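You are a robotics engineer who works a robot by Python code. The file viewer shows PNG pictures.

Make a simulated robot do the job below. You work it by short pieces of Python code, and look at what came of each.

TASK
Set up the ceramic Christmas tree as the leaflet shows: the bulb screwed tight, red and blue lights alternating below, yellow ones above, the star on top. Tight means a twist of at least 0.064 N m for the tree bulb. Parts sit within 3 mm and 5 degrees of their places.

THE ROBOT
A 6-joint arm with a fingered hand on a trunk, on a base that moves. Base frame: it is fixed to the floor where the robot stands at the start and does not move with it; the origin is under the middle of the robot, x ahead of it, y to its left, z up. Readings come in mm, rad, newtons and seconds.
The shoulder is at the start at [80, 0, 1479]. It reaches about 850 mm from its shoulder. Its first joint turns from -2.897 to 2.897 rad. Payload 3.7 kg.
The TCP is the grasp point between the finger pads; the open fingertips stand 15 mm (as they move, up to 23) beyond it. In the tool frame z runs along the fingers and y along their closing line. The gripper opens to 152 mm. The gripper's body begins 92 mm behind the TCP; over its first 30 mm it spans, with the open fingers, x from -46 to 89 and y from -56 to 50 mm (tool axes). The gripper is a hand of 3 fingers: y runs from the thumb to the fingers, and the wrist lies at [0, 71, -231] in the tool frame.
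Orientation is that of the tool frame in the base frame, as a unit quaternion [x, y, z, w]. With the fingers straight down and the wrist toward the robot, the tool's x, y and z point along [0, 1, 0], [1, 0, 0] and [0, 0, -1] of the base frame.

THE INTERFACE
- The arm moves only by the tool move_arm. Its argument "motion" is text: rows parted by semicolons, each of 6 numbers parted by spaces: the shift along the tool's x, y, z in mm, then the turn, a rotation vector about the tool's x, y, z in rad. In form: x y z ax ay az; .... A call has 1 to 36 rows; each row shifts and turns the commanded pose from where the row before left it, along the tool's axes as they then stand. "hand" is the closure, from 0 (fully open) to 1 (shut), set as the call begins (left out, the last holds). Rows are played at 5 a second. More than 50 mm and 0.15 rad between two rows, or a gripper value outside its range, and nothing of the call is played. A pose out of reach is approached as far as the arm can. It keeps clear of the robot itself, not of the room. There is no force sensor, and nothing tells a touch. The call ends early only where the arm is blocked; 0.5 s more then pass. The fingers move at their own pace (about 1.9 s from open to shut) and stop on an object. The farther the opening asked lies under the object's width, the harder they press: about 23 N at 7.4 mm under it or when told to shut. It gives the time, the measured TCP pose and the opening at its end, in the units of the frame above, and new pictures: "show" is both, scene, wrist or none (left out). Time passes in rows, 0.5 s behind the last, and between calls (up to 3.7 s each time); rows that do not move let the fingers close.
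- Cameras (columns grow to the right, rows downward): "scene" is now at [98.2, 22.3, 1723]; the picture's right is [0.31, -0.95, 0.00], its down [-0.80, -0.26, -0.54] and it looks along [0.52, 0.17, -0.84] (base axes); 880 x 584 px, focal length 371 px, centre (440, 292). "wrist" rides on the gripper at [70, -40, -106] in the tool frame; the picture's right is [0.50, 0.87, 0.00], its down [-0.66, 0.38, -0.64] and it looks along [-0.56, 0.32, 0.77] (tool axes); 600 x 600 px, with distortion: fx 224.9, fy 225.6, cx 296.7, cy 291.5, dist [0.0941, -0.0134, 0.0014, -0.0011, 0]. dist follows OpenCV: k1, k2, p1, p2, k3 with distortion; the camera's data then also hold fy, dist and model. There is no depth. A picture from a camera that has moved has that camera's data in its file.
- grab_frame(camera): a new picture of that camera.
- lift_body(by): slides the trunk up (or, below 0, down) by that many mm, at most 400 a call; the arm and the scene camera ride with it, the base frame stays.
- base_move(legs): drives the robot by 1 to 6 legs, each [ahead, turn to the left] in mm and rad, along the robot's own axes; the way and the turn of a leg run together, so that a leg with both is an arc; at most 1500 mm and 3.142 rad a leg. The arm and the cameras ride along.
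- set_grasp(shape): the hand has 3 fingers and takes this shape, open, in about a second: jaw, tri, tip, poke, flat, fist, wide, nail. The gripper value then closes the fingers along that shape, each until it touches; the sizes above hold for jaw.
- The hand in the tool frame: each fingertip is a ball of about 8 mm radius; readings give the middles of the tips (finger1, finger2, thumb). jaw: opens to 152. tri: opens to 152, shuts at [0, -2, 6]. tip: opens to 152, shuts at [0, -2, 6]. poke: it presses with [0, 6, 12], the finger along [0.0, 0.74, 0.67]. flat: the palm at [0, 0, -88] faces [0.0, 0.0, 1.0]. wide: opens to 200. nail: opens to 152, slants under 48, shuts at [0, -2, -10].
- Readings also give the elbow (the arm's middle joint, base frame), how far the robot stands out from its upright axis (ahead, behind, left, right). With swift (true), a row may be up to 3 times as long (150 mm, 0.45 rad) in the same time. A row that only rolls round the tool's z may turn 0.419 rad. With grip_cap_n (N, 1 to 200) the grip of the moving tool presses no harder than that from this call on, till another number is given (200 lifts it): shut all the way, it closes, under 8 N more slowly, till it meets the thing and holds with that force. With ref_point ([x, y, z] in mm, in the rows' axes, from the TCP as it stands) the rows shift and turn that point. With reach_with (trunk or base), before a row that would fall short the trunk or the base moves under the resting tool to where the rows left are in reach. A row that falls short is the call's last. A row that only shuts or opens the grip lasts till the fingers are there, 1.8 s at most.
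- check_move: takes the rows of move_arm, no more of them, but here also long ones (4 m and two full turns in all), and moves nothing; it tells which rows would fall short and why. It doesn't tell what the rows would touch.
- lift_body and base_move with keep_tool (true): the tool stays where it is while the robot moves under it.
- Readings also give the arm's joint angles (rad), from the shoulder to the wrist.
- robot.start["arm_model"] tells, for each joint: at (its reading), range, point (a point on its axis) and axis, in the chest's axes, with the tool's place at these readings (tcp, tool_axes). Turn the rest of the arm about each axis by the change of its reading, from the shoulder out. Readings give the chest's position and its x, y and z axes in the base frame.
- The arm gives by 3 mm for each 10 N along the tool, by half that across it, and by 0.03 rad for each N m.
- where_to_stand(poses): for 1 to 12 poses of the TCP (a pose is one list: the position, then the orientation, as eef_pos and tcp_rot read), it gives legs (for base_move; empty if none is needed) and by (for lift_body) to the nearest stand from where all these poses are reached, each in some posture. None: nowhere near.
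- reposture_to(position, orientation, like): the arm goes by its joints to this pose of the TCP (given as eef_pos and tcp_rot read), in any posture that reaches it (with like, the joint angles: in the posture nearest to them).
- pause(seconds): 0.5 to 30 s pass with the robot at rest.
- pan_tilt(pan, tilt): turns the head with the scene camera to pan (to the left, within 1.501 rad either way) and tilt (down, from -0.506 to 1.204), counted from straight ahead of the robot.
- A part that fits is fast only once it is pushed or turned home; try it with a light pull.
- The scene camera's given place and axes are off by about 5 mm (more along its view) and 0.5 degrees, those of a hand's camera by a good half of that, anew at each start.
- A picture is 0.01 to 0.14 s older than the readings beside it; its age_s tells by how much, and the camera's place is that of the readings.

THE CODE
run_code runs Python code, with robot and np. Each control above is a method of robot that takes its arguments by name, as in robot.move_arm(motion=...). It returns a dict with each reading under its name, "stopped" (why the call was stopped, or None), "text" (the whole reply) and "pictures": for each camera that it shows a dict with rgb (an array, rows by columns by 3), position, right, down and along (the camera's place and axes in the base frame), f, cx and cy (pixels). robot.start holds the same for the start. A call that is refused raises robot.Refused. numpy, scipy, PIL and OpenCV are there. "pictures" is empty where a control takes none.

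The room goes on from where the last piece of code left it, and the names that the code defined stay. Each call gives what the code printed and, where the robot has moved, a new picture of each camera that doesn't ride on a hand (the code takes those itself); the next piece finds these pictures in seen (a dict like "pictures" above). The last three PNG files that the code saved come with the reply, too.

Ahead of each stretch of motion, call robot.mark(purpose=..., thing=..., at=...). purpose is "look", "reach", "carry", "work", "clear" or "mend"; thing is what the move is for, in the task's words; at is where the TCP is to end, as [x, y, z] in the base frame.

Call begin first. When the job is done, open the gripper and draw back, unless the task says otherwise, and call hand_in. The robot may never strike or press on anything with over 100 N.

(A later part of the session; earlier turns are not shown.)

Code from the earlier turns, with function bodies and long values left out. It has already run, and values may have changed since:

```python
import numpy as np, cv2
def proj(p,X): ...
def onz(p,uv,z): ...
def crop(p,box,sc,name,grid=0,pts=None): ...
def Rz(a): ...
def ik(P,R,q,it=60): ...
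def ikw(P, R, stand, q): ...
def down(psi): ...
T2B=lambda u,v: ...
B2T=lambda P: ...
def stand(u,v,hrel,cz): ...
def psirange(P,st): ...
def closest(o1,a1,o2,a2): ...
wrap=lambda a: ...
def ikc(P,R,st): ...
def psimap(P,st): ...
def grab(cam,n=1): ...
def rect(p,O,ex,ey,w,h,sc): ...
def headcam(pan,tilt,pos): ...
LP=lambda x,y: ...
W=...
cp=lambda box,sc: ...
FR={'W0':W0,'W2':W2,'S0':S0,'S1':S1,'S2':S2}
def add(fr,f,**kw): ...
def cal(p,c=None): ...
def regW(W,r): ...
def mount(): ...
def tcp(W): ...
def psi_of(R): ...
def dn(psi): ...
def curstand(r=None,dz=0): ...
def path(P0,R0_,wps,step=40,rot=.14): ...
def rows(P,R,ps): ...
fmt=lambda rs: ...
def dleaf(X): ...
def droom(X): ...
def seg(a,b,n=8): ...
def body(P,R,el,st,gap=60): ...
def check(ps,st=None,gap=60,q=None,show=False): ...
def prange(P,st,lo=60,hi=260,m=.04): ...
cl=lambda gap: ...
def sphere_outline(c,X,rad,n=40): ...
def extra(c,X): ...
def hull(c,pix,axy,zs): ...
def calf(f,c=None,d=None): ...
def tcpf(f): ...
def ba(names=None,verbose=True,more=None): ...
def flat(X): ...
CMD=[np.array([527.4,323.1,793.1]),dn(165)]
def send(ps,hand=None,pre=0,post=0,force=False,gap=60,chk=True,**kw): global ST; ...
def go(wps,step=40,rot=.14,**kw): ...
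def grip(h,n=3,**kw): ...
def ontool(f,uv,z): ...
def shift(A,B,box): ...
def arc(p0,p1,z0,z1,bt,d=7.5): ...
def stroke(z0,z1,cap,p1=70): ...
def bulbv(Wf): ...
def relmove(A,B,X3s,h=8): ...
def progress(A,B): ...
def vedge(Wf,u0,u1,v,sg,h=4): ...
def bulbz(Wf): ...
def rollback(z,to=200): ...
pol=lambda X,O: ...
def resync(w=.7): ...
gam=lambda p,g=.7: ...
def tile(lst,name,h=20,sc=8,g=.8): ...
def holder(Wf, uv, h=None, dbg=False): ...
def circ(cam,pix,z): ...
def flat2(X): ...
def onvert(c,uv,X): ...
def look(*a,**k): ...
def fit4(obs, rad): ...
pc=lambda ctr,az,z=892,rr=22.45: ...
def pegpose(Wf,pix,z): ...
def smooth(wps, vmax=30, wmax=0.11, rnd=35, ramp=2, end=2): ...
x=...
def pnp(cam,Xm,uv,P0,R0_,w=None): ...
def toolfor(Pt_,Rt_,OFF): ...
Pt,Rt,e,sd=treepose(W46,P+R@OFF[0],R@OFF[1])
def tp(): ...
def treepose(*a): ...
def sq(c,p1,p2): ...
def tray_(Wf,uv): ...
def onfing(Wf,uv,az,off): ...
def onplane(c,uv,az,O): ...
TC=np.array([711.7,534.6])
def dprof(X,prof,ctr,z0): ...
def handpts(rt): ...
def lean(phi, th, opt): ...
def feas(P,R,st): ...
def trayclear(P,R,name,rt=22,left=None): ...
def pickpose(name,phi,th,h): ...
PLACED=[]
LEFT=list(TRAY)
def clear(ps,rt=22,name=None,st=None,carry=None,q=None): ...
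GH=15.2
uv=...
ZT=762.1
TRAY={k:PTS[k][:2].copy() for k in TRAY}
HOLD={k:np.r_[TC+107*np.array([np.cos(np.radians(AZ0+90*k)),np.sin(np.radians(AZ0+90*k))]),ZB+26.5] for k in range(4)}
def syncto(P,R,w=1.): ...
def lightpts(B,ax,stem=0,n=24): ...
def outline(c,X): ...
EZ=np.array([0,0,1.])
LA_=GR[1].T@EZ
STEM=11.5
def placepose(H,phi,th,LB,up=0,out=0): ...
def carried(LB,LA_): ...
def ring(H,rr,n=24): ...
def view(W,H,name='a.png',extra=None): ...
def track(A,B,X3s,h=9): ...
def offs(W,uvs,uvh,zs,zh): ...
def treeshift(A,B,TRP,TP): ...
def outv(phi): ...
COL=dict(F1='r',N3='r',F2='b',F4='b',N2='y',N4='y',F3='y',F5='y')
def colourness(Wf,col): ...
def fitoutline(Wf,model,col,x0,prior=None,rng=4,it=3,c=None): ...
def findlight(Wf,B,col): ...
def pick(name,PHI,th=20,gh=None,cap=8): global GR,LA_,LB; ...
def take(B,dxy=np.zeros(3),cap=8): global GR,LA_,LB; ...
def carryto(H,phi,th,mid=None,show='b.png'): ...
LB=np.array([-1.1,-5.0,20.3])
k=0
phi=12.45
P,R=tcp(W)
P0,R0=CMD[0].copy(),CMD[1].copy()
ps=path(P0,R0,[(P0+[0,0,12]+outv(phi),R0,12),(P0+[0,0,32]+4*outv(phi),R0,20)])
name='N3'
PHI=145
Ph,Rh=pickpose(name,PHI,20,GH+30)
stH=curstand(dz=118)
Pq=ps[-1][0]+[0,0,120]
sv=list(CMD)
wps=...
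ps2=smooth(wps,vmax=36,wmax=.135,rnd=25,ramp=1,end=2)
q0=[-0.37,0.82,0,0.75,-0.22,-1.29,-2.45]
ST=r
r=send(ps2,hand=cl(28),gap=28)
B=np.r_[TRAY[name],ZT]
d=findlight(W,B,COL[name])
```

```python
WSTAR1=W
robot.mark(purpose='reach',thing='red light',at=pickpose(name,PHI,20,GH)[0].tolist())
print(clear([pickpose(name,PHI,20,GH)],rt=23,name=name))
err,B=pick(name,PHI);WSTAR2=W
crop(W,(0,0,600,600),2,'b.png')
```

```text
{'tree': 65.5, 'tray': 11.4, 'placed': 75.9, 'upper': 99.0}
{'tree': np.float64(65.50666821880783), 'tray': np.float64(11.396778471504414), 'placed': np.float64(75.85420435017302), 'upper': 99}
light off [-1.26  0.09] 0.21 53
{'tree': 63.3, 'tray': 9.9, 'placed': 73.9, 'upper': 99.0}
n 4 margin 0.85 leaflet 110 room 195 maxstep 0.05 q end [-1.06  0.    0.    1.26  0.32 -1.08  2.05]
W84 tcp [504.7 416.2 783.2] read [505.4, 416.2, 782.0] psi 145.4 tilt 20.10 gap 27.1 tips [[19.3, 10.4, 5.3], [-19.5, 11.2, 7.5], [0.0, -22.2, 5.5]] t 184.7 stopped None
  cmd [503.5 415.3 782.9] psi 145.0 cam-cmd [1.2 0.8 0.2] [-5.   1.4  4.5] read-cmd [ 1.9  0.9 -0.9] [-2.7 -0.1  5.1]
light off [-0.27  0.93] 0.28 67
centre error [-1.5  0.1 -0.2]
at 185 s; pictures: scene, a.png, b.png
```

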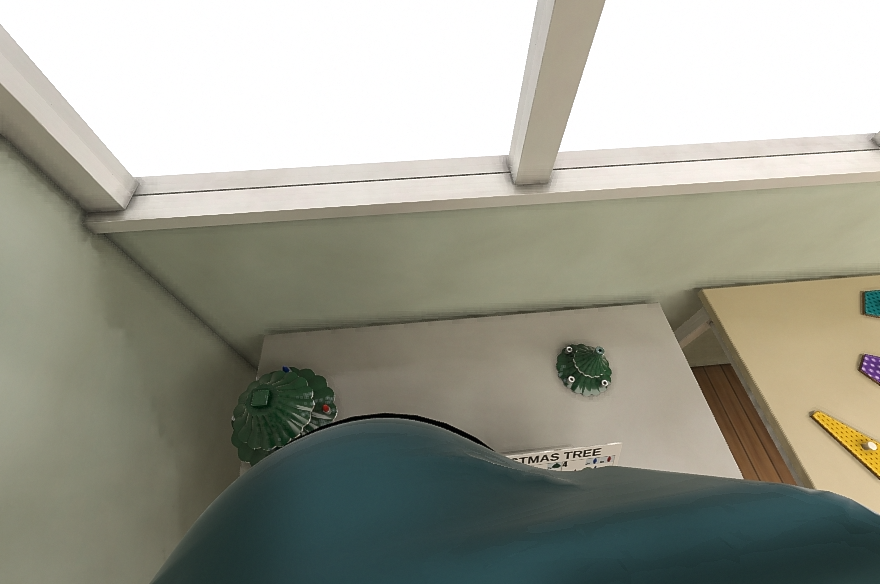

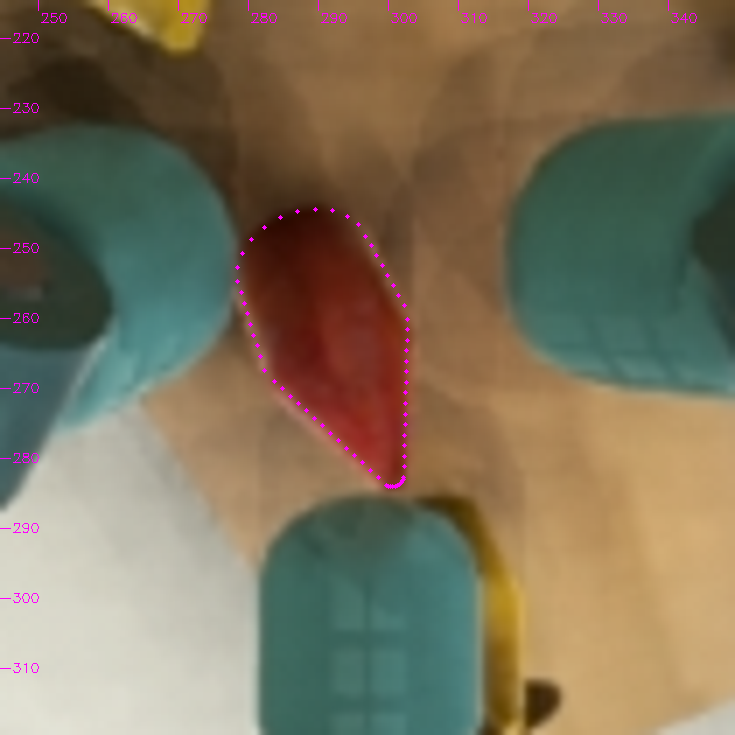

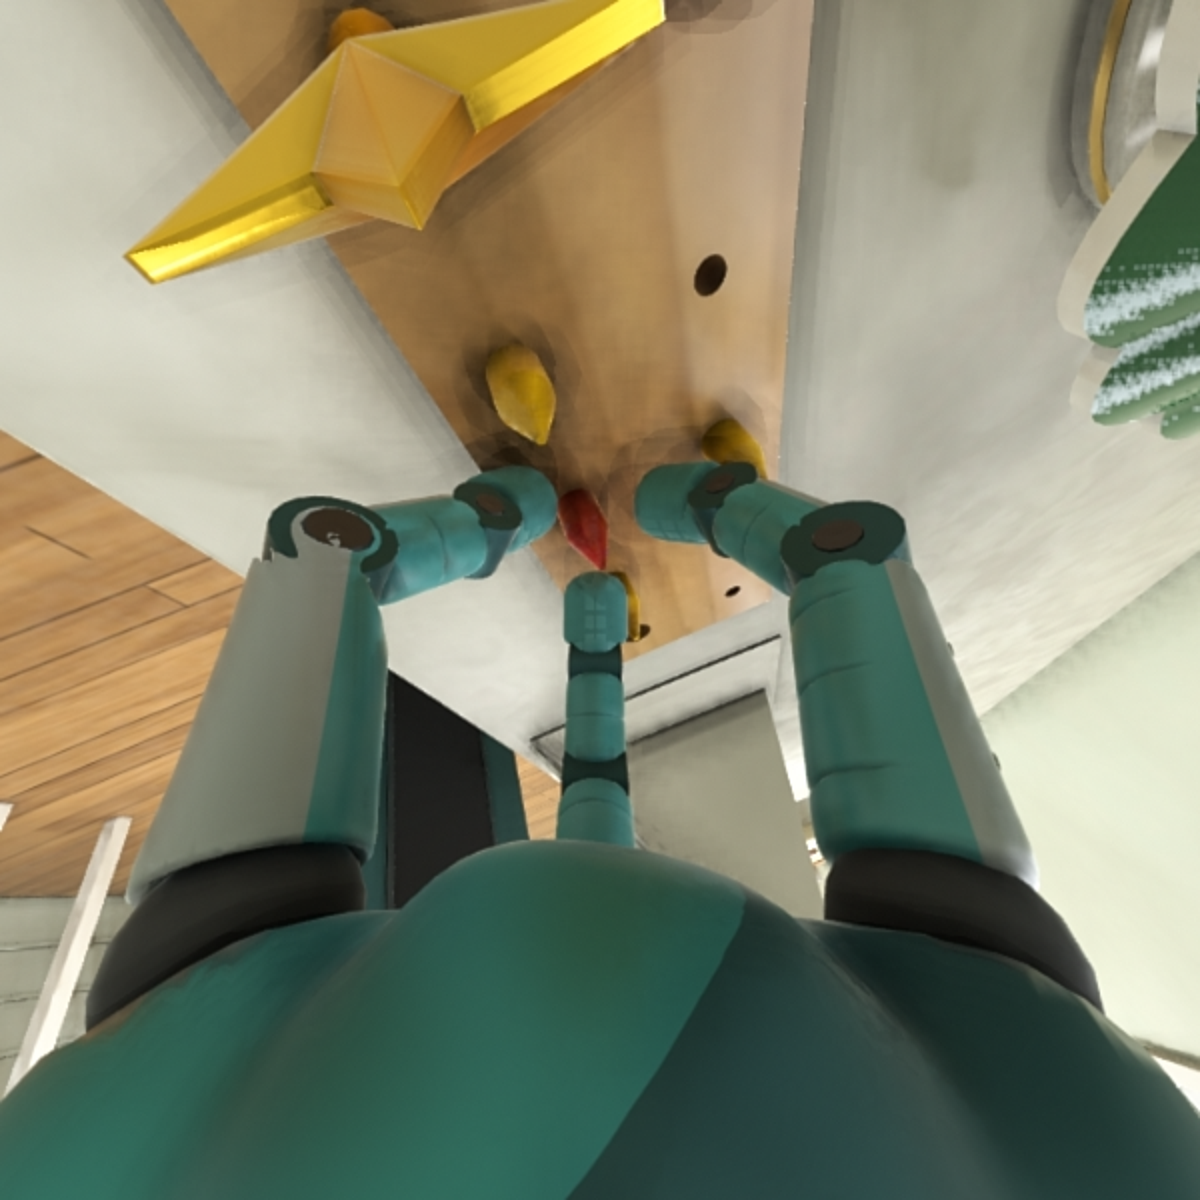

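```python
take(B,np.r_[err[:2]*.8,0])
crop(gam(W,.9),(245,215,350,320),7,'a.png',grid=10)
k=1;phi=102.45
P1,R1=CMD[0].copy(),CMD[1].copy()
ps=path(P1,R1,[(P1+[0,0,16],R1,8)]);sv=list(CMD);CMD[0],CMD[1]=ps[-1]
Pe,Re=placepose(HOLD[k],phi,20,LB,130+STEM+18,2)
wps=[(P1+[0,0,70],R1),(np.array([555,500,930.]),lean(135,20,0)),(np.array([625,595,998.]),lean(113,20,0)),(Pe,Re)]
ps2=smooth(wps,vmax=38,wmax=.125,rnd=40,ramp=1,end=2);CMD[0],CMD[1]=sv
m=clear(ps2[1:],rt=12.5,carry=carried(LB,LA_));check(ps+ps2,gap=12,show=True)
stl=curstand(dz=-130)
for u in (30,0): print(feas(*placepose(HOLD[k],phi,20,LB,u),stl))
```

```text
n 1 margin 0.93 leaflet 111 room 195 maxstep 0.01 q end [-1.07  0.    0.    1.26  0.32 -1.08  2.06]
W85 tcp [503.5 414.9 781.1] read [502.3, 415.3, 783.3] psi 145.3 tilt 20.18 gap 8.3 tips [[10.2, 5.7, 7.1], [-9.5, 6.4, 6.1], [0.5, -11.6, 6.3]] t 186.0 stopped None
  cmd [502.3 415.4 782.9] psi 145.0 cam-cmd [ 1.2 -0.5 -1.9] [-5.3 -0.2  4.5] read-cmd [-0.  -0.1  0.4] [-2.2 -0.3  2.5]
LB [ 1.  -5.6 18.2]
{'tree': 67.6, 'tray': 31.2, 'placed': 70.6, 'upper': 99.0}
[502. 415. 791.] 145 [-1.07 -0.01  0.    1.3   0.32 -1.11  2.07] 0.9 [ 493.  180. 1137.] 112
[502. 415. 799.] 145 [-1.07 -0.02  0.    1.35  0.31 -1.14  2.08] 0.87 [ 493.  177. 1137.] 113
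[502. 415. 818.] 145 [-1.07 -0.04  0.    1.45  0.3  -1.21  2.11] 0.79 [ 493.  170. 1136.] 117
[507. 424. 850.] 144 [-1.05 -0.04  0.    1.57  0.29 -1.34  2.14] 0.67 [ 494.  171. 1136.] 121
[519. 442. 877.] 142 [-1.01  0.01  0.    1.62  0.29 -1.43  2.17] 0.58 [ 495.  187. 1138.] 119
[535. 467. 900.] 139 [-0.96  0.09  0.    1.62  0.28 -1.5   2.2 ] 0.51 [ 499.  213. 1142.] 116
[551. 493. 922.] 135 [-0.92  0.17  0.    1.59  0.28 -1.55  2.24] 0.46 [ 506.  240. 1148.] 118
[569. 518. 943.] 131 [-0.89  0.26  0.    1.54  0.27 -1.58  2.29] 0.43 [ 515.  269. 1158.] 126
[588. 545. 962.] 125 [-0.85  0.36  0.    1.46  0.25 -1.58  2.36] 0.43 [ 525.  299. 1172.] 141
[607. 571. 980.] 119 [-0.82  0.46  0.    1.36  0.23 -1.57  2.43] 0.44 [ 538.  327. 1189.] 162
[630. 596. 993.] 113 [-0.78  0.57  0.    1.22  0.22 -1.52  2.48] 0.49 [ 552.  354. 1210.] 189
[657. 619. 999.] 108 [-0.74  0.69  0.    1.02  0.2  -1.43  2.51] 0.49 [ 570.  381. 1237.] 223
[677. 634. 999.] 104 [-0.71  0.79  0.    0.83  0.2  -1.33  2.53] 0.48 [ 584.  399. 1262.] 252
[687. 642. 999.] 102 [-0.7   0.85  0.    0.71  0.2  -1.27  2.53] 0.47 [ 592.  410. 1279.] 271
n 14 margin 0.43 leaflet 112 room 40 maxstep 0.20 q end [-0.7   0.85  0.    0.71  0.2  -1.27  2.53]
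[(np.float64(0.47), [0.2, -1.3, 2.5], 165, 42)]
[(np.float64(0.48), [0.2, -1.1, 2.5], 179, 42)]
at 186 s; pictures: scene, a.png
```

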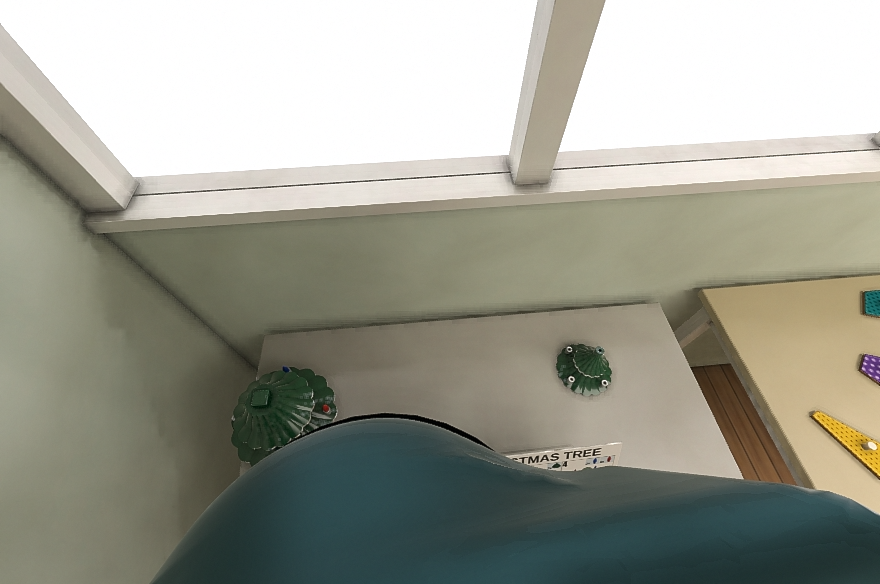

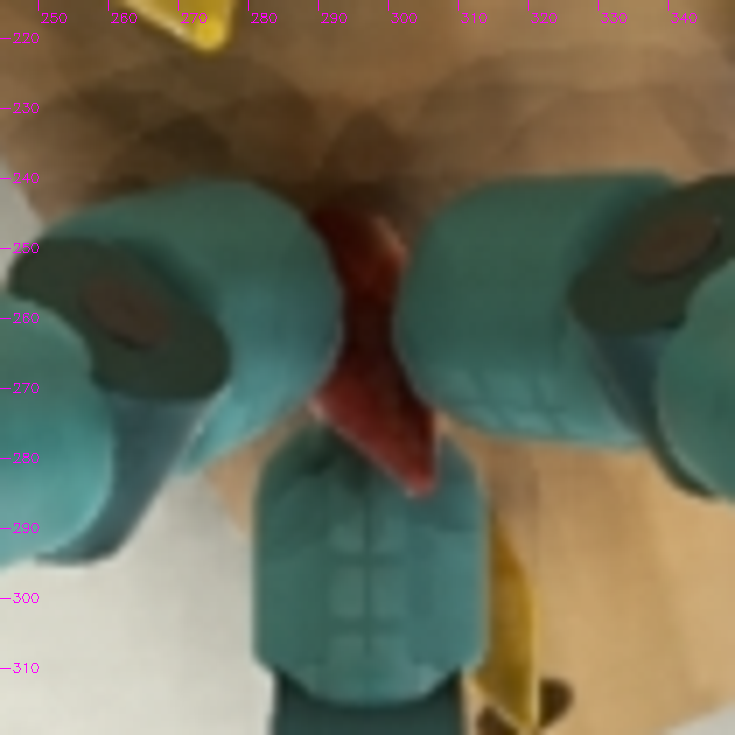

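```python
LB=np.array([0.,-5.1,20.1]);LEFT.remove(name)
sv=list(CMD);CMD[0],CMD[1]=ps[-1]
Pe,Re=placepose(HOLD[k],phi,20,LB,130+STEM+18,2)
wps=[(P1+[0,0,70],R1),(np.array([555,500,930.]),lean(135,20,0)),(np.array([625,595,998.]),lean(113,20,0)),(Pe,Re)]
ps2=smooth(wps,vmax=38,wmax=.125,rnd=40,ramp=1,end=2);CMD[0],CMD[1]=sv
robot.mark(purpose='carry',thing='red light',at=placepose(HOLD[k],phi,20,LB)[0].tolist())
r=send(ps+ps2,gap=12);look(r,save=None,n=3)
c=calf(W);crop(gam(W,.8),(150,100,450,400),3,'b.png',grid=20,pts=proj(c,ring(HOLD[k],7.85)))
uv=proj(c,[HOLD[k]])[0];x,e=circ(c,holder(W,uv,16),HOLD[k][2]);print(x,e,HOLD[k])
P,R=tcp(W);stem=P+R@(LB-LA_*STEM);print(stem-np.r_[x[:2],HOLD[k][2]])
assert np.linalg.norm((stem[:2]-x[:2])-2*outv(phi)[:2])<3.5
r=robot.lift_body(by=-130);ST=r;CMD[0]=CMD[0]+[0,0,-130]
look(r,save=None,n=5);view(W,HOLD[k]);print(ST['chest position'])
```

```text
n 14 margin 0.43 leaflet 112 room 39 maxstep 0.20 q end [-0.7   0.85  0.    0.7   0.2  -1.27  2.53]
W86 tcp [ 688.8  644.6 1000.5] read [688.0, 643.5, 1000.1] psi 102.4 tilt 20.37 gap 8.8 tips [[10.2, 5.7, 7.1], [-9.5, 6.4, 6.1], [0.5, -11.6, 6.3]] t 189.3 stopped None
  cmd [ 687.8  643.1 1000.9] psi 102.5 cam-cmd [ 1.1  1.6 -0.4] [-5.4 -5.9  0.5] read-cmd [ 0.2  0.4 -0.8] [-6.5 -4.9  1.3]
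Traceback (most recent call last):
  File "code115", line 9, in <module>
    uv=proj(c,[HOLD[k]])[0];x,e=circ(c,holder(W,uv,16),HOLD[k][2]);print(x,e,HOLD[k])
                                       ~~~~~~^^^^^^^^^
  File "code52", line 14, in holder
    rgb=Wf['rgb'].astype(np.float32);m=rgb.min(2);h=h or 20;s=8;u,v=int(round(uv[0])),int(round(uv[1]))
                                                                              ~~^^^
IndexError: invalid index to scalar variable.
at 189 s; pictures: scene, b.png
```

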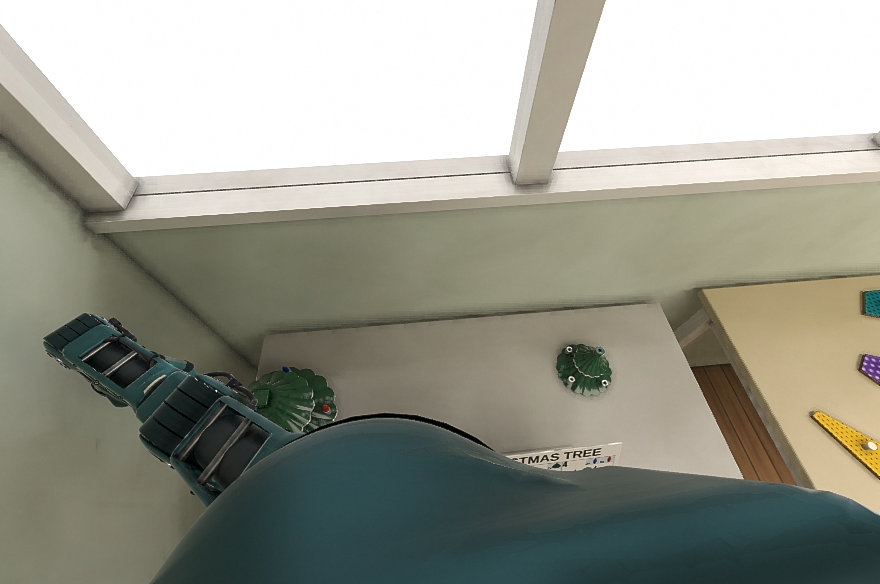

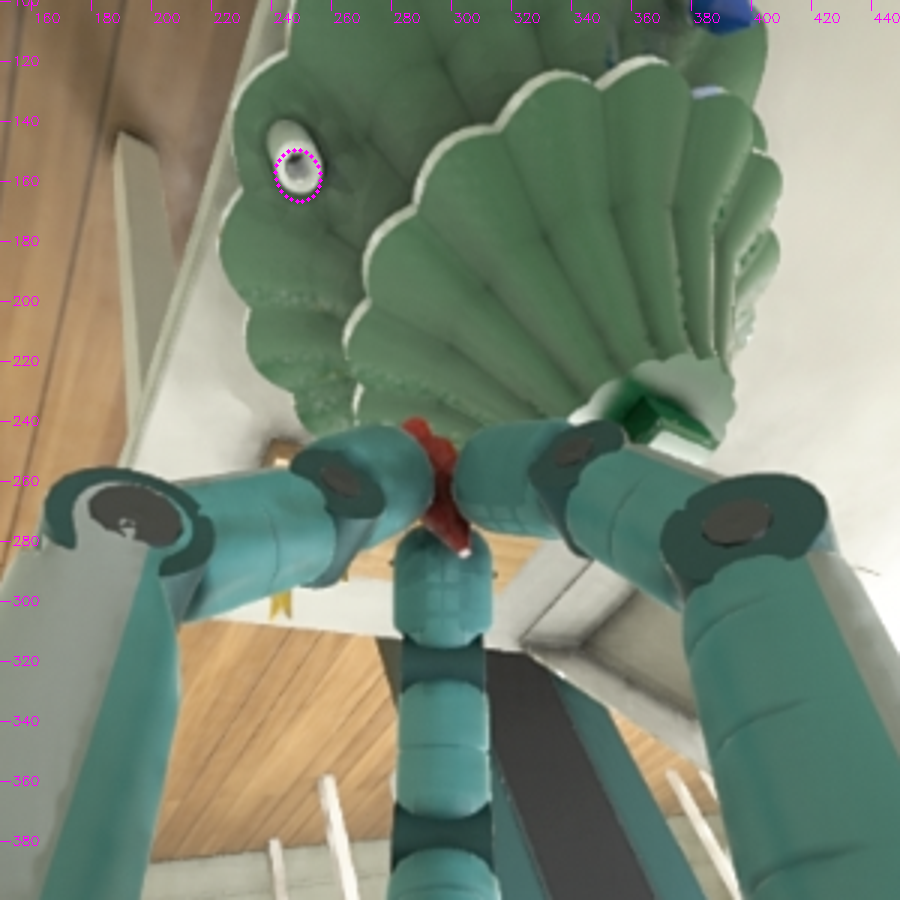

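```python
r=robot.lift_body(by=-130);ST=r;CMD[0]=CMD[0]+[0,0,-130]
look(r,save=None,n=5);view(W,HOLD[k]);print(ST['chest position'])
P,R=tcp(W);print(P+R@(LB-LA_*STEM)-HOLD[k])
```

```text
W87 tcp [688.4 643.7 872.5] read [686.8, 643.6, 870.6] psi 102.4 tilt 20.22 gap 8.8 tips [[10.2, 5.7, 7.1], [-9.5, 6.4, 6.1], [0.5, -11.6, 6.3]] t 191.5 stopped None
  cmd [687.8 643.1 870.9] psi 102.5 cam-cmd [0.7 0.7 1.5] [-2.4 -6.6  1.1] read-cmd [-1.   0.5 -0.3] [-4.3 -6.7  1.6]
[422.5, 109.5, 1351.5]
[ 0.498  2.596 19.558]
at 191 s; pictures: scene, a.png
```

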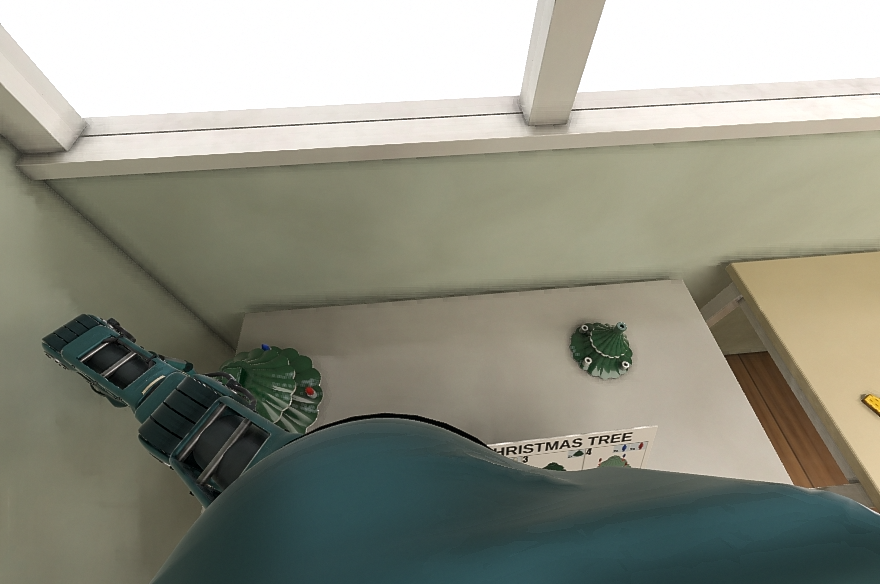

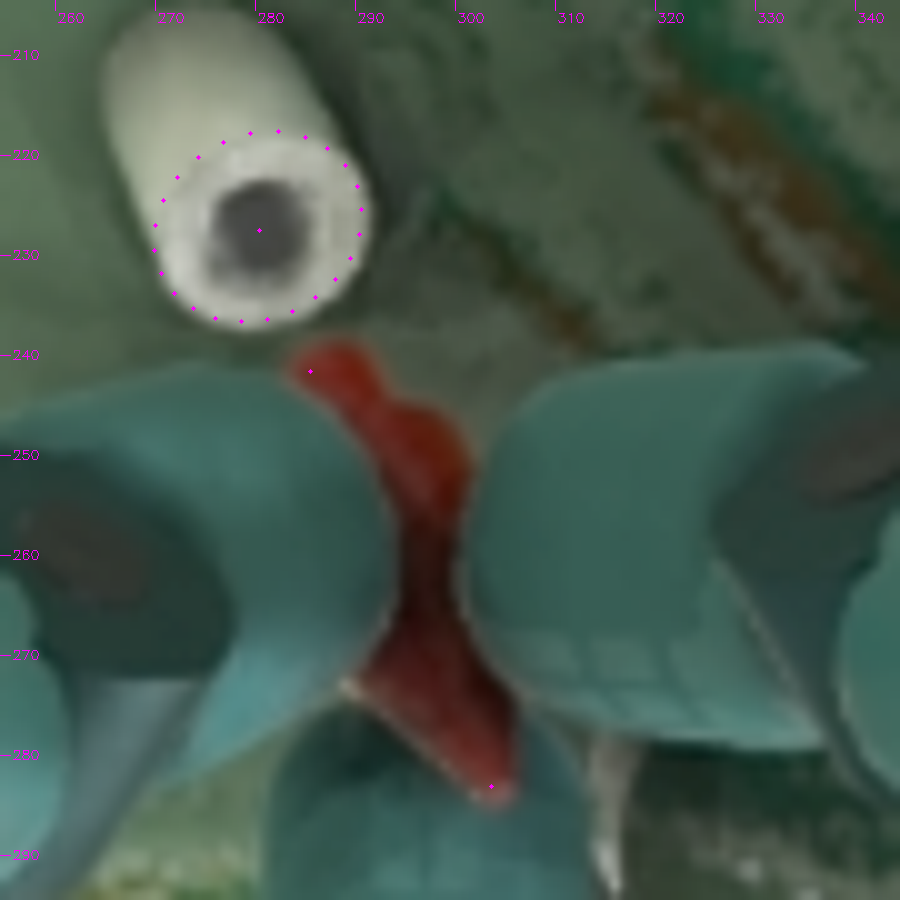

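```python
P,R=tcp(W);zs=(P+R@(LB-LA_*STEM))[2]
d=offs(W,(287.2,242.1),(280.7,228.0),zs,HOLD[k][2]);print(zs,d)
P0=CMD[0].copy();dz=HOLD[k][2]+4.5-zs
r=go([(P0+d*.8+[0,0,dz*.6],CMD[1],12),(P0+d+[0,0,dz],CMD[1],8)])
look(r,save=None,n=5);view(W,HOLD[k]);P,R=tcp(W);print((P+R@(LB-LA_*STEM))-HOLD[k])
```

```text
840.3579367576762 [-1.01  -1.767  0.   ]
n 2 margin 0.48 leaflet 175 room 40 maxstep 0.04 q end [-0.7   0.87  0.    0.6   0.2  -1.18  2.51]
W88 tcp [687.9 641.4 856.1] read [686.7, 640.9, 854.6] psi 102.4 tilt 20.27 gap 8.8 tips [[10.2, 5.7, 7.1], [-9.5, 6.4, 6.1], [0.5, -11.6, 6.3]] t 192.3 stopped None
  cmd [686.7 641.3 855.9] psi 102.5 cam-cmd [1.2 0.1 0.3] [-3.7 -5.3  0.5] read-cmd [-0.  -0.4 -1.3] [-4.3 -6.7  1.6]
[-0.029  0.172  3.221]
at 192 s; pictures: scene, a.png
```

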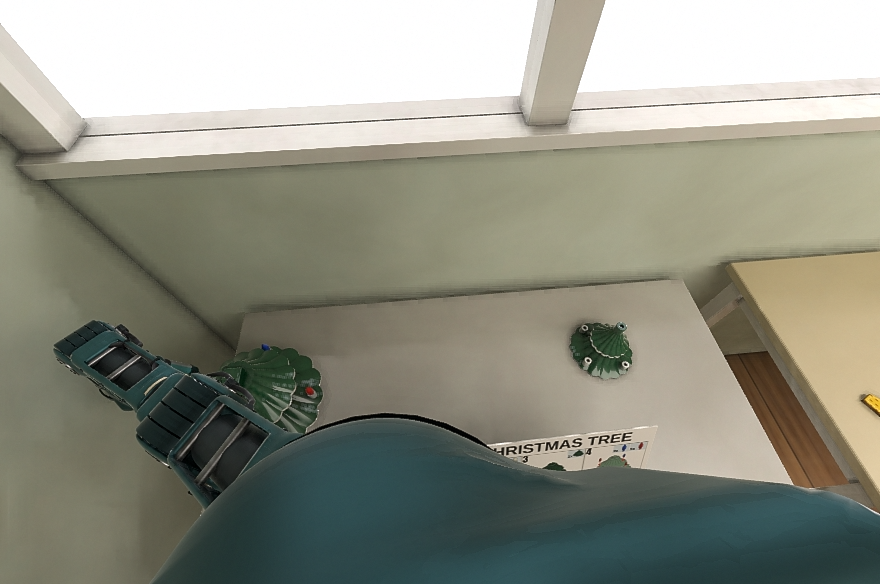

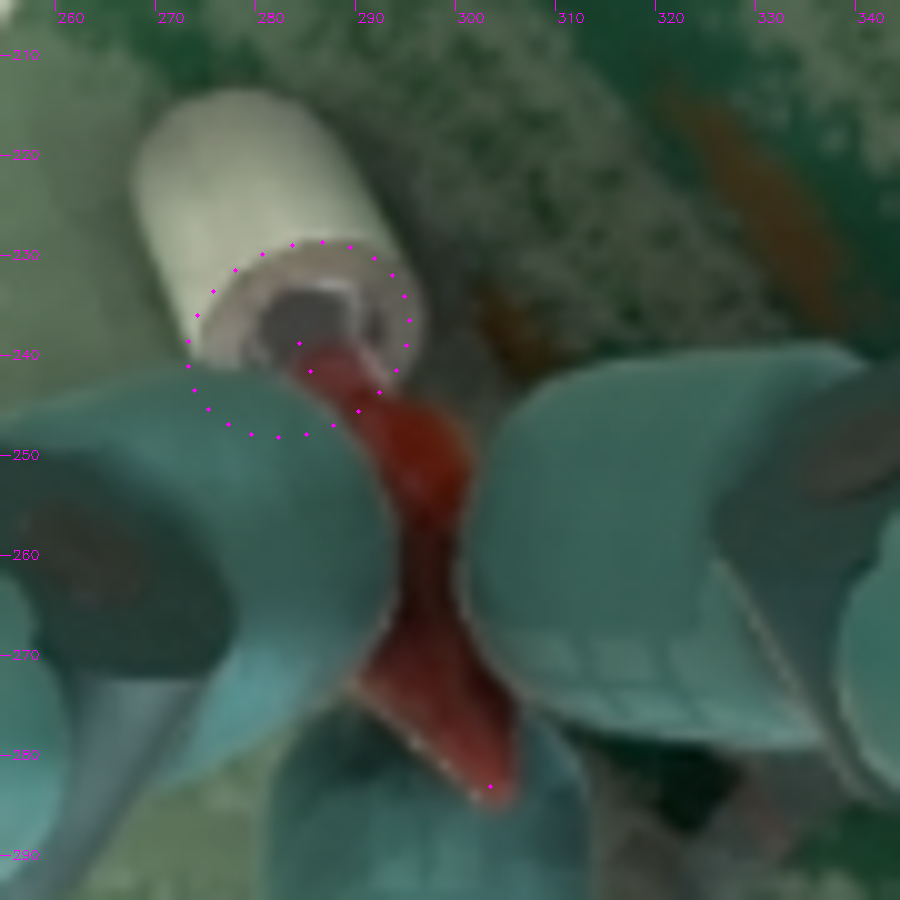

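```python
P,R=tcp(W);zs=(P+R@(LB-LA_*STEM))[2]+.5
d=offs(W,(287.2,242.2),(285.5,238.5),zs,HOLD[k][2]);print(zs,d)
P0=CMD[0].copy();dz=HOLD[k][2]-STEM-zs
r=go([(P0+d*.6+[0,0,-3],CMD[1],5),(P0+d*.6+[0,0,dz-1.2],CMD[1],4.6)])
look(r,save=None,n=5);view(W,HOLD[k]);P,R=tcp(W);print((P+R@LB)-HOLD[k])
```

```text
824.5212745410589 [0.17  0.343 0.   ]
n 4 margin 0.39 leaflet 178 room 40 maxstep 0.06 q end [-0.7   0.92  0.    0.43  0.22 -1.06  2.48]
W89 tcp [687.9 643.2 841.4] read [688.5, 641.9, 841.0] psi 102.5 tilt 20.07 gap 8.2 tips [[10.2, 5.7, 7.1], [-9.5, 6.4, 6.1], [1.0, -10.9, 5.6]] t 193.6 stopped None
  cmd [686.8 641.5 839.5] psi 102.5 cam-cmd [1.1 1.7 2. ] [-1.1 -0.7  1.3] read-cmd [1.7 0.4 1.5] [1.2 0.2 2.5]
[-0.235  2.088  0.017]
at 194 s; pictures: scene, a.png
```

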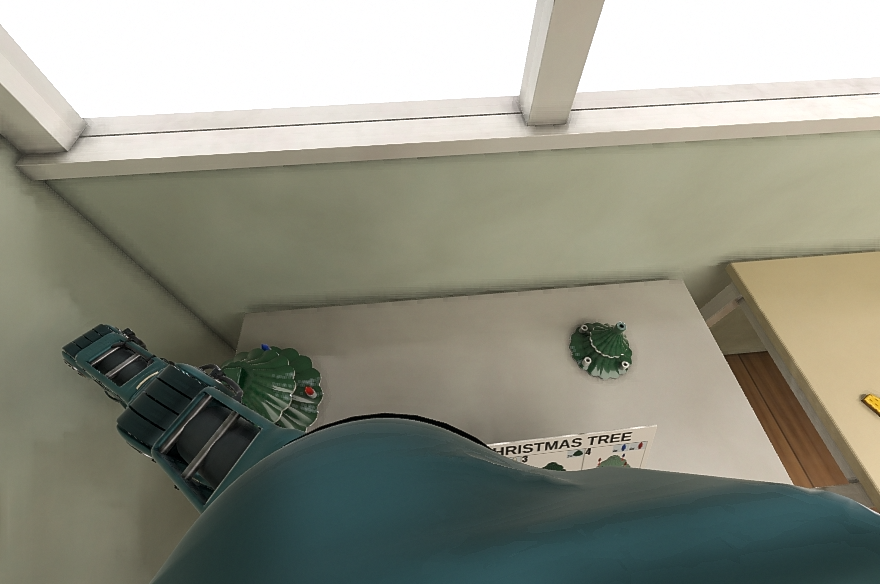

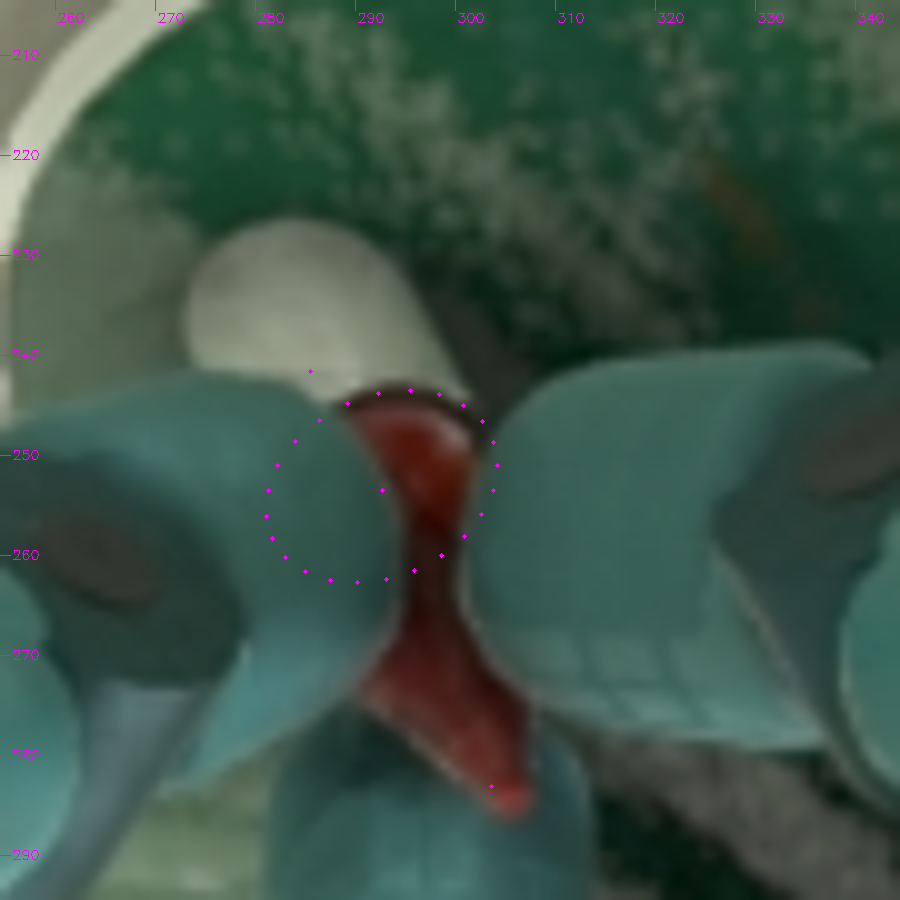

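```python
P0=CMD[0].copy()+[0,0,1.5]
robot.mark(purpose='clear',thing='red light',at=(P0+[0,0,32]+4*outv(phi)).tolist())
r=go([(P0,CMD[1])],hand=cl(25),post=2,grip_cap_n=8)
look(r,save=None,n=5);view(W,HOLD[k],'a.png')
PLACED.append(HOLD[k].copy())
S=grab('scene',8);SU=S
crop(gam(S,.8),(560,310,645,390),11,'b.png',grid=10)
print([n_ for n_ in FR.keys()])
```

```text
n 1 margin 0.39 leaflet 191 room 40 maxstep 0.03 q end [-0.7   0.92  0.    0.43  0.22 -1.06  2.48]
W90 tcp [687.8 640.8 839.6] read [688.7, 640.7, 839.8] psi 102.5 tilt 20.19 gap 25.8 tips [[18.1, 10.5, 5.7], [-17.8, 10.0, 6.5], [0.3, -21.1, 6.0]] t 194.7 stopped None
  cmd [686.8 641.5 841. ] psi 102.5 cam-cmd [ 1.  -0.7 -1.3] [-3.8  1.8 -0.7] read-cmd [ 1.9 -0.8 -1.2] [-2.9  1.4  0.1]
['W0', 'W2', 'S0', 'S1', 'S2', 'W3', 'W4', 'W5', 'W6', 'W7', 'W8', 'W9', 'W10', 'W11', 'W12', 'W13', 'W14', 'W15', 'W16', 'W17', 'W18', 'W19', 'W20', 'W21', 'W22', 'W23', 'W24', 'W25', 'W26', 'W27', 'W28', 'W29', 'W30', 'W31', 'W32', 'W33', 'W34', 'S3', 'W35', 'W36', 'W37', 'W38', 'W39', 'S4', 'W40', 'W41', 'W42', 'W43', 'W44', 'W45', 'W46', 'W47', 'W48', 'W49', 'W50', 'W51', 'W52', 'W53', 'W54', 'W55', 'W56', 'W57', 'W58', 'W59', 'W60', 'W61', 'W62', 'W63', 'W64', 'W65', 'W66', 'W67', 'W68', 'W69', 'W70', 'W71', 'W72', 'W73', 'W74', 'W75', 'W76', 'W77', 'W78', 'W79', 'W80', 'W81', 'W82', 'W83', 'W84', 'W85', 'W86', 'W87', 'W88', 'W89', 'W90']
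at 195 s; pictures: scene, a.png, b.png
```

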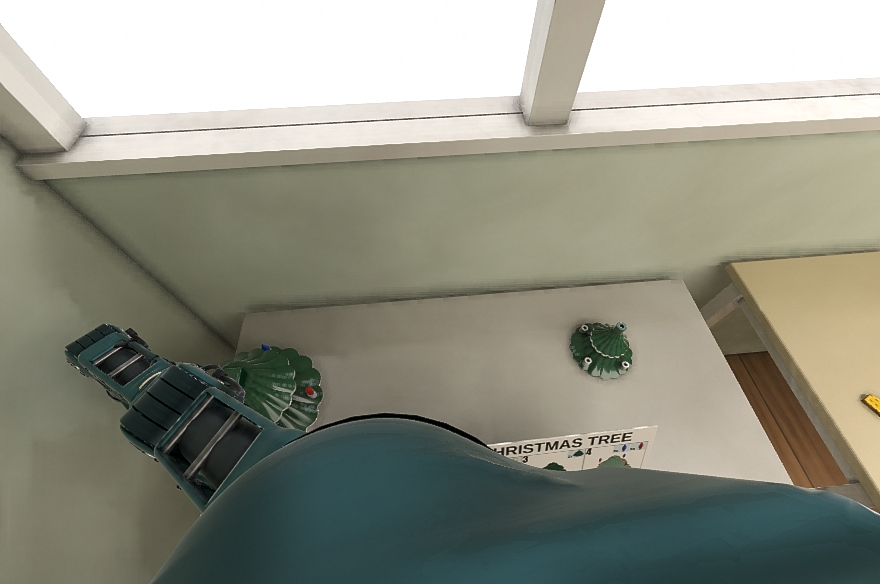

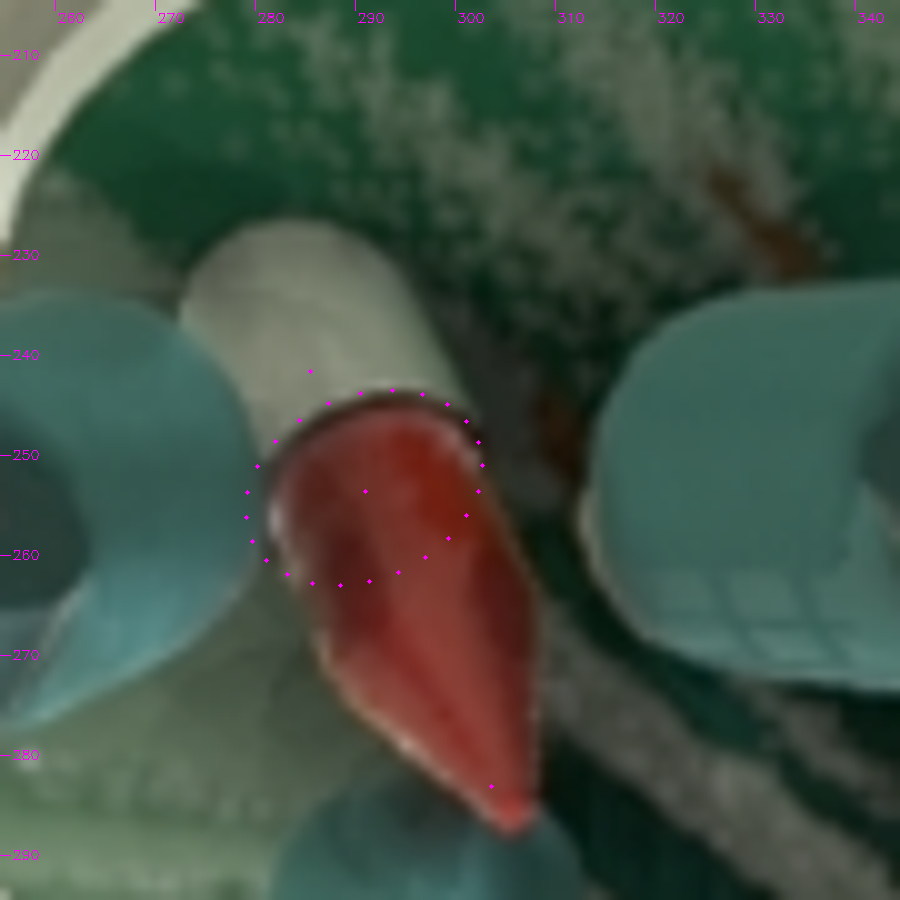

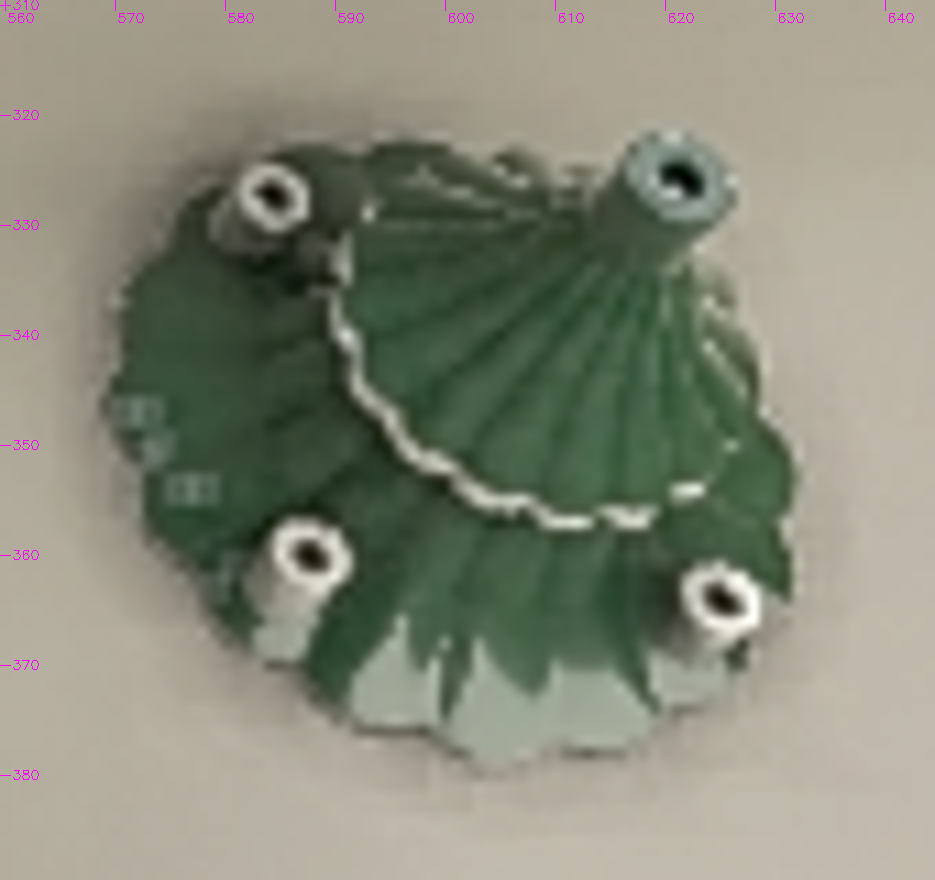

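```python
cS=cal(SU)
for z in (766,768,770):
    obs={0:onz(cS,(584.3,327.6),z),1:onz(cS,(587.3,360.0),z),2:onz(cS,(625.0,363.9),z)}
    print(z,{k_:v.round(1) for k_,v in obs.items()},fit4(obs,62.5))
for z in(860,866,872): print(z,onz(cS,(621.3,325.7),z))
UC=np.array([943.,-222.])
def pr(P,st,th=0):
    ok=[]
    for p in range(0,360,5):
        f=feas(P,lean(p,th,0),st)
        if f and f[0][0]>.08: ok.append((p,f[0][0],f[0][1][2],f[0][2],f[0][3]))
    return ok
for zc in(1351,1400,1440,1479):
    st=curstand(dz=zc-ST['chest position'][2])
    for nm,P in(('pick',np.r_[UC,864]),('pickhi',np.r_[UC,930]),('place',np.r_[TC,1050]),('placehi',np.r_[TC,1085])):
        ok=pr(P,st);print(zc,nm,[o[0] for o in ok], (min(o[3] for o in ok),min(o[4] for o in ok)) if ok else None)
```

```text
766 {0: array([ 985.7, -178.2,  766. ]), 1: array([ 899. , -177.2,  766. ]), 2: array([ 899.3, -264.5,  766. ])} (array([ 942.72 , -221.403]), np.float64(44.87614888338229), array([ 1.33,  0.91, -0.42,  0.09, -0.92, -1.  ]))
768 {0: array([ 984.6, -177.5,  768. ]), 1: array([ 898.1, -176.5,  768. ]), 2: array([ 898.4, -263.5,  768. ])} (array([ 941.736, -220.585]), np.float64(44.87614884213032), array([ 1.47,  0.98, -0.49,  0.16, -0.98, -1.14]))
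770 {0: array([ 983.4, -176.7,  770. ]), 1: array([ 897.2, -175.7,  770. ]), 2: array([ 897.5, -262.6,  770. ])} (array([ 940.752, -219.766]), np.float64(44.87614862445156), array([ 1.61,  1.05, -0.56,  0.23, -1.05, -1.28]))
860 [ 947.164 -224.99   860.   ]
866 [ 943.676 -222.069  866.   ]
872 [ 940.189 -219.149  872.   ]
1351 pick [0, 5, 10, 15, 265, 270, 275, 280, 285, 290, 295, 300, 305, 310, 330, 335, 340, 345, 350, 355] (56, 107)
1351 pickhi [0, 5, 10, 15, 20, 25, 30, 35, 40, 240, 245, 250, 255, 260, 265, 270, 275, 280, 285, 290, 295, 300, 305, 335, 340, 345, 350, 355] (60, 70)
1351 place [35, 40, 80, 85] (60, 128)
1351 placehi [] None
1400 pick [290, 295, 300, 305, 310, 330, 335, 340, 345, 350] (121, 136)
1400 pickhi [0, 5, 10, 15, 20, 25, 260, 265, 270, 275, 280, 285, 290, 295, 300, 305, 310, 335, 340, 345, 350, 355] (105, 91)
1400 place [5, 10, 15, 20, 25, 30, 35, 40, 80, 85, 90, 95, 100, 105, 110, 115] (67, 128)
1400 placehi [25, 30, 35, 40, 80, 85, 90, 95] (87, 128)
1440 pick [] None
1440 pickhi [0, 5, 275, 280, 285, 290, 295, 300, 305, 310, 330, 335, 340, 345, 350, 355] (149, 109)
1440 place [0, 5, 10, 15, 20, 25, 30, 35, 40, 45, 75, 80, 85, 90, 95, 100, 105, 110, 115, 120, 125, 355] (86, 127)
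1440 placehi [5, 10, 15, 20, 25, 30, 35, 40, 80, 85, 90, 95, 100, 105, 110, 115] (100, 128)
1479 pick [] None
1479 pickhi [305, 310, 330, 335] (189, 133)
1479 place [0, 5, 10, 15, 20, 25, 30, 35, 40, 45, 75, 80, 85, 90, 95, 100, 105, 110, 115, 120, 125, 130, 135, 140, 345, 350, 355] (112, 127)
1479 placehi [0, 5, 10, 15, 20, 25, 30, 35, 40, 45, 75, 80, 85, 90, 95, 100, 105, 110, 115, 120, 125, 130, 350, 355] (121, 127)
at 195 s; pictures: none, as the robot has not moved
```

```python
P0,R0=CMD[0].copy(),CMD[1].copy()
ps=path(P0,R0,[(P0+[0,0,12]+outv(phi),R0,12),(P0+[0,0,32]+4*outv(phi),R0,20)])
PSI=348
for dz in(0,40,100):
    sv=list(CMD);CMD[0],CMD[1]=ps[-1][0]+[0,0,dz],ps[-1][1]
    wps=[(np.array([720,640,max(950,873+dz)]),lean(98,16,0)),(np.array([830,570,965.]),lean(80,8,0)),(np.array([890,350,950.]),lean(55,0,0)),(np.array([935,50,945.]),lean(15,0,0)),(np.r_[UC+[0,20],935],dn(PSI+2)),(np.r_[UC,905+dz*.6],dn(PSI))]
    ps2=smooth(wps,vmax=44,wmax=.125,rnd=50,ramp=1,end=3);CMD[0],CMD[1]=sv
    st=curstand(dz=dz);print(dz);m=clear(ps2,rt=26,st=st);check(ps2,st=st,gap=40,show=dz==0)
```

```text
0
{'tree': 17.4, 'tray': 99.0, 'placed': 31.1, 'upper': 99.0}
[695. 644. 893.] 101 [-0.68  0.84  0.    0.79  0.2  -1.33  2.55] 0.45 [ 596.  407. 1151.] 168
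[715. 638. 927.] 99 [-0.64  0.82  0.    0.97  0.22 -1.45  2.58] 0.42 [ 606.  398. 1145.] 159
[742. 625. 949.] 94 [-0.57  0.8   0.    1.1   0.23 -1.52  2.61] 0.4 [ 620.  386. 1139.] 148
[776. 604. 958.] 89 [-0.49  0.77  0.    1.19  0.25 -1.54  2.63] 0.37 [ 635.  369. 1130.] 131
[809. 579. 962.] 83 [-0.4   0.73  0.    1.28  0.26 -1.54  2.65] 0.35 [ 649.  349. 1121.] 114
[833. 547. 963.] 78 [-0.32  0.68  0.    1.39  0.27 -1.56  2.68] 0.32 [ 656.  326. 1107.] 90
[847. 507. 961.] 73 [-0.24  0.6   0.    1.53  0.28 -1.59  2.7 ] 0.3 [ 655.  299. 1089.] 61
[858. 466. 958.] 68 [-0.15  0.52  0.    1.65  0.29 -1.61  2.71] 0.29 [ 651.  272. 1073.] 34
[870. 424. 955.] 63 [-0.06  0.46  0.    1.75  0.31 -1.62  2.71] 0.29 [ 647.  247. 1061.] 13
[881. 383. 952.] 59 [ 0.04  0.41  0.    1.82  0.33 -1.63  2.71] 0.29 [ 642.  224. 1052.] -1
[890. 341. 950.] 54 [ 0.14  0.37  0.    1.88  0.35 -1.63  2.71] 0.3 [ 637.  204. 1045.] -11
[898. 298. 949.] 48 [ 0.24  0.34  0.    1.92  0.36 -1.64  2.71] 0.3 [ 634.  187. 1041.] -18
[904. 256. 948.] 42 [ 0.34  0.32  0.    1.94  0.36 -1.65  2.71] 0.29 [ 631.  171. 1039.] -22
[911. 213. 948.] 37 [ 0.45  0.31  0.    1.95  0.36 -1.65  2.71] 0.3 [ 631.  157. 1038.] -24
[917. 170. 947.] 31 [ 0.55  0.32  0.    1.94  0.36 -1.64  2.7 ] 0.3 [ 632.  143. 1038.] -24
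[923. 128. 946.] 25 [ 0.65  0.33  0.    1.92  0.36 -1.63  2.7 ] 0.3 [ 636.  128. 1040.] -21
[930.  85. 946.] 20 [ 0.74  0.36  0.    1.87  0.36 -1.61  2.7 ] 0.31 [ 641.  113. 1044.] -18
[934.  42. 944.] 15 [ 0.83  0.39  0.    1.82  0.36 -1.59  2.69] 0.31 [ 646.   97. 1049.] -13
[937.  -1. 943.] 10 [ 0.92  0.42  0.    1.75  0.36 -1.56  2.67] 0.33 [ 651.   80. 1055.] -7
[938. -44. 941.] 6 [ 1.    0.47  0.    1.67  0.36 -1.53  2.65] 0.35 [ 656.   62. 1062.] 1
[939. -87. 940.] 1 [ 1.07  0.52  0.    1.57  0.37 -1.48  2.64] 0.37 [ 661.   42. 1072.] 11
[ 941. -130.  938.] 357 [ 1.14  0.58  0.    1.44  0.36 -1.42  2.62] 0.38 [ 668.   21. 1085.] 24
[ 942. -172.  933.] 353 [ 1.2   0.65  0.    1.29  0.36 -1.34  2.6 ] 0.4 [ 674.   -1. 1101.] 40
[ 943. -201.  926.] 350 [ 1.23  0.71  0.    1.16  0.36 -1.27  2.59] 0.41 [ 678.  -16. 1114.] 53
[ 943. -216.  914.] 349 [ 1.25  0.73  0.    1.06  0.37 -1.19  2.57] 0.44 [ 680.  -24. 1122.] 61
[ 943. -222.  905.] 348 [ 1.26  0.75  0.    1.    0.37 -1.15  2.55] 0.45 [ 681.  -27. 1125.] 64
n 26 margin 0.29 leaflet -24 room 42 maxstep 0.37 q end [ 1.26  0.75  0.    1.    0.37 -1.15  2.55]
40
{'tree': 32.1, 'tray': 99.0, 'placed': 62.7, 'upper': 99.0}
n 25 margin 0.33 leaflet 9 room 43 maxstep 0.36 q end [ 1.26  0.75  0.    0.94  0.38 -1.09  2.53]
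100
{'tree': 40.4, 'tray': 99.0, 'placed': 99.0, 'upper': 99.0}
n 25 margin 0.39 leaflet 65 room 43 maxstep 0.29 q end [ 1.26  0.75  0.    0.83  0.4  -1.    2.48]
at 195 s; pictures: none, as the robot has not moved
```

```python
dz=115
sv=list(CMD);CMD[0],CMD[1]=ps[-1][0]+[0,0,dz],ps[-1][1]
wps=[(np.array([800,570,992.]),lean(84,11,0)),(np.array([880,350,995.]),lean(55,2,0)),(np.array([932,40,995.]),lean(15,0,0)),(np.r_[UC,995],dn(PSI))]
ps2=smooth(wps,vmax=44,wmax=.125,rnd=60,ramp=1,end=3);CMD[0],CMD[1]=sv
st=curstand(dz=dz);m=clear(ps2,rt=30,st=st);check(ps2,st=st,gap=45,q=[-.7,.85,0,.7,.2,-1.27,2.53])
assert min(m.values())>15
send(ps,gap=25)
r=robot.lift_body(by=dz);ST=r;CMD[0]=CMD[0]+[0,0,dz]
print(ST['eef_pos'],CMD[0],ST['chest position'])
assert np.linalg.norm(np.array(ST['eef_pos'])-CMD[0])<6
robot.mark(purpose='reach',thing='upper tree',at=[943,-222,862])
r=send(ps2,hand=cl(48),gap=48);look(r,save='b.png',n=6);WU1=W
SU2=grab('scene',6)
crop(gam(SU2,.8),(215,350,355,480),7,'a.png',grid=10)
```

```text
{'tree': 41.9, 'tray': 99.0, 'placed': 99.0, 'upper': 99.0}
n 24 margin 0.35 leaflet 81 room 29 maxstep 0.16 q end [ 1.26  0.75  0.    0.9   0.39 -1.06  2.51]
n 4 margin 0.47 leaflet 177 room 36 maxstep 0.08 q end [-0.7   0.87  0.    0.67  0.2  -1.25  2.53]
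[685.8, 646.0, 985.9] [685.981 645.415 987.953] [422.5, 110.8, 1463.9]
n 24 margin 0.35 leaflet 78 room 29 maxstep 0.16 q end [ 1.26  0.75  0.    0.9   0.39 -1.07  2.51]
W91 tcp [ 942.6 -223.3  999.1] read [941.3, -223.5, 999.2] psi 348.1 tilt 0.25 gap 48.2 tips [[27.8, 16.1, 6.1], [-28.8, 15.8, 5.4], [-1.2, -32.4, 5.9]] t 203.0 stopped None
  cmd [ 943. -222.  995.] psi 348.0 cam-cmd [-0.4 -1.3  4.1] [ 2.9 -3.4  1.8] read-cmd [-1.7 -1.5  4.2] [ 1.  -4.4 -0.3]
at 203 s; pictures: scene, b.png, a.png
```

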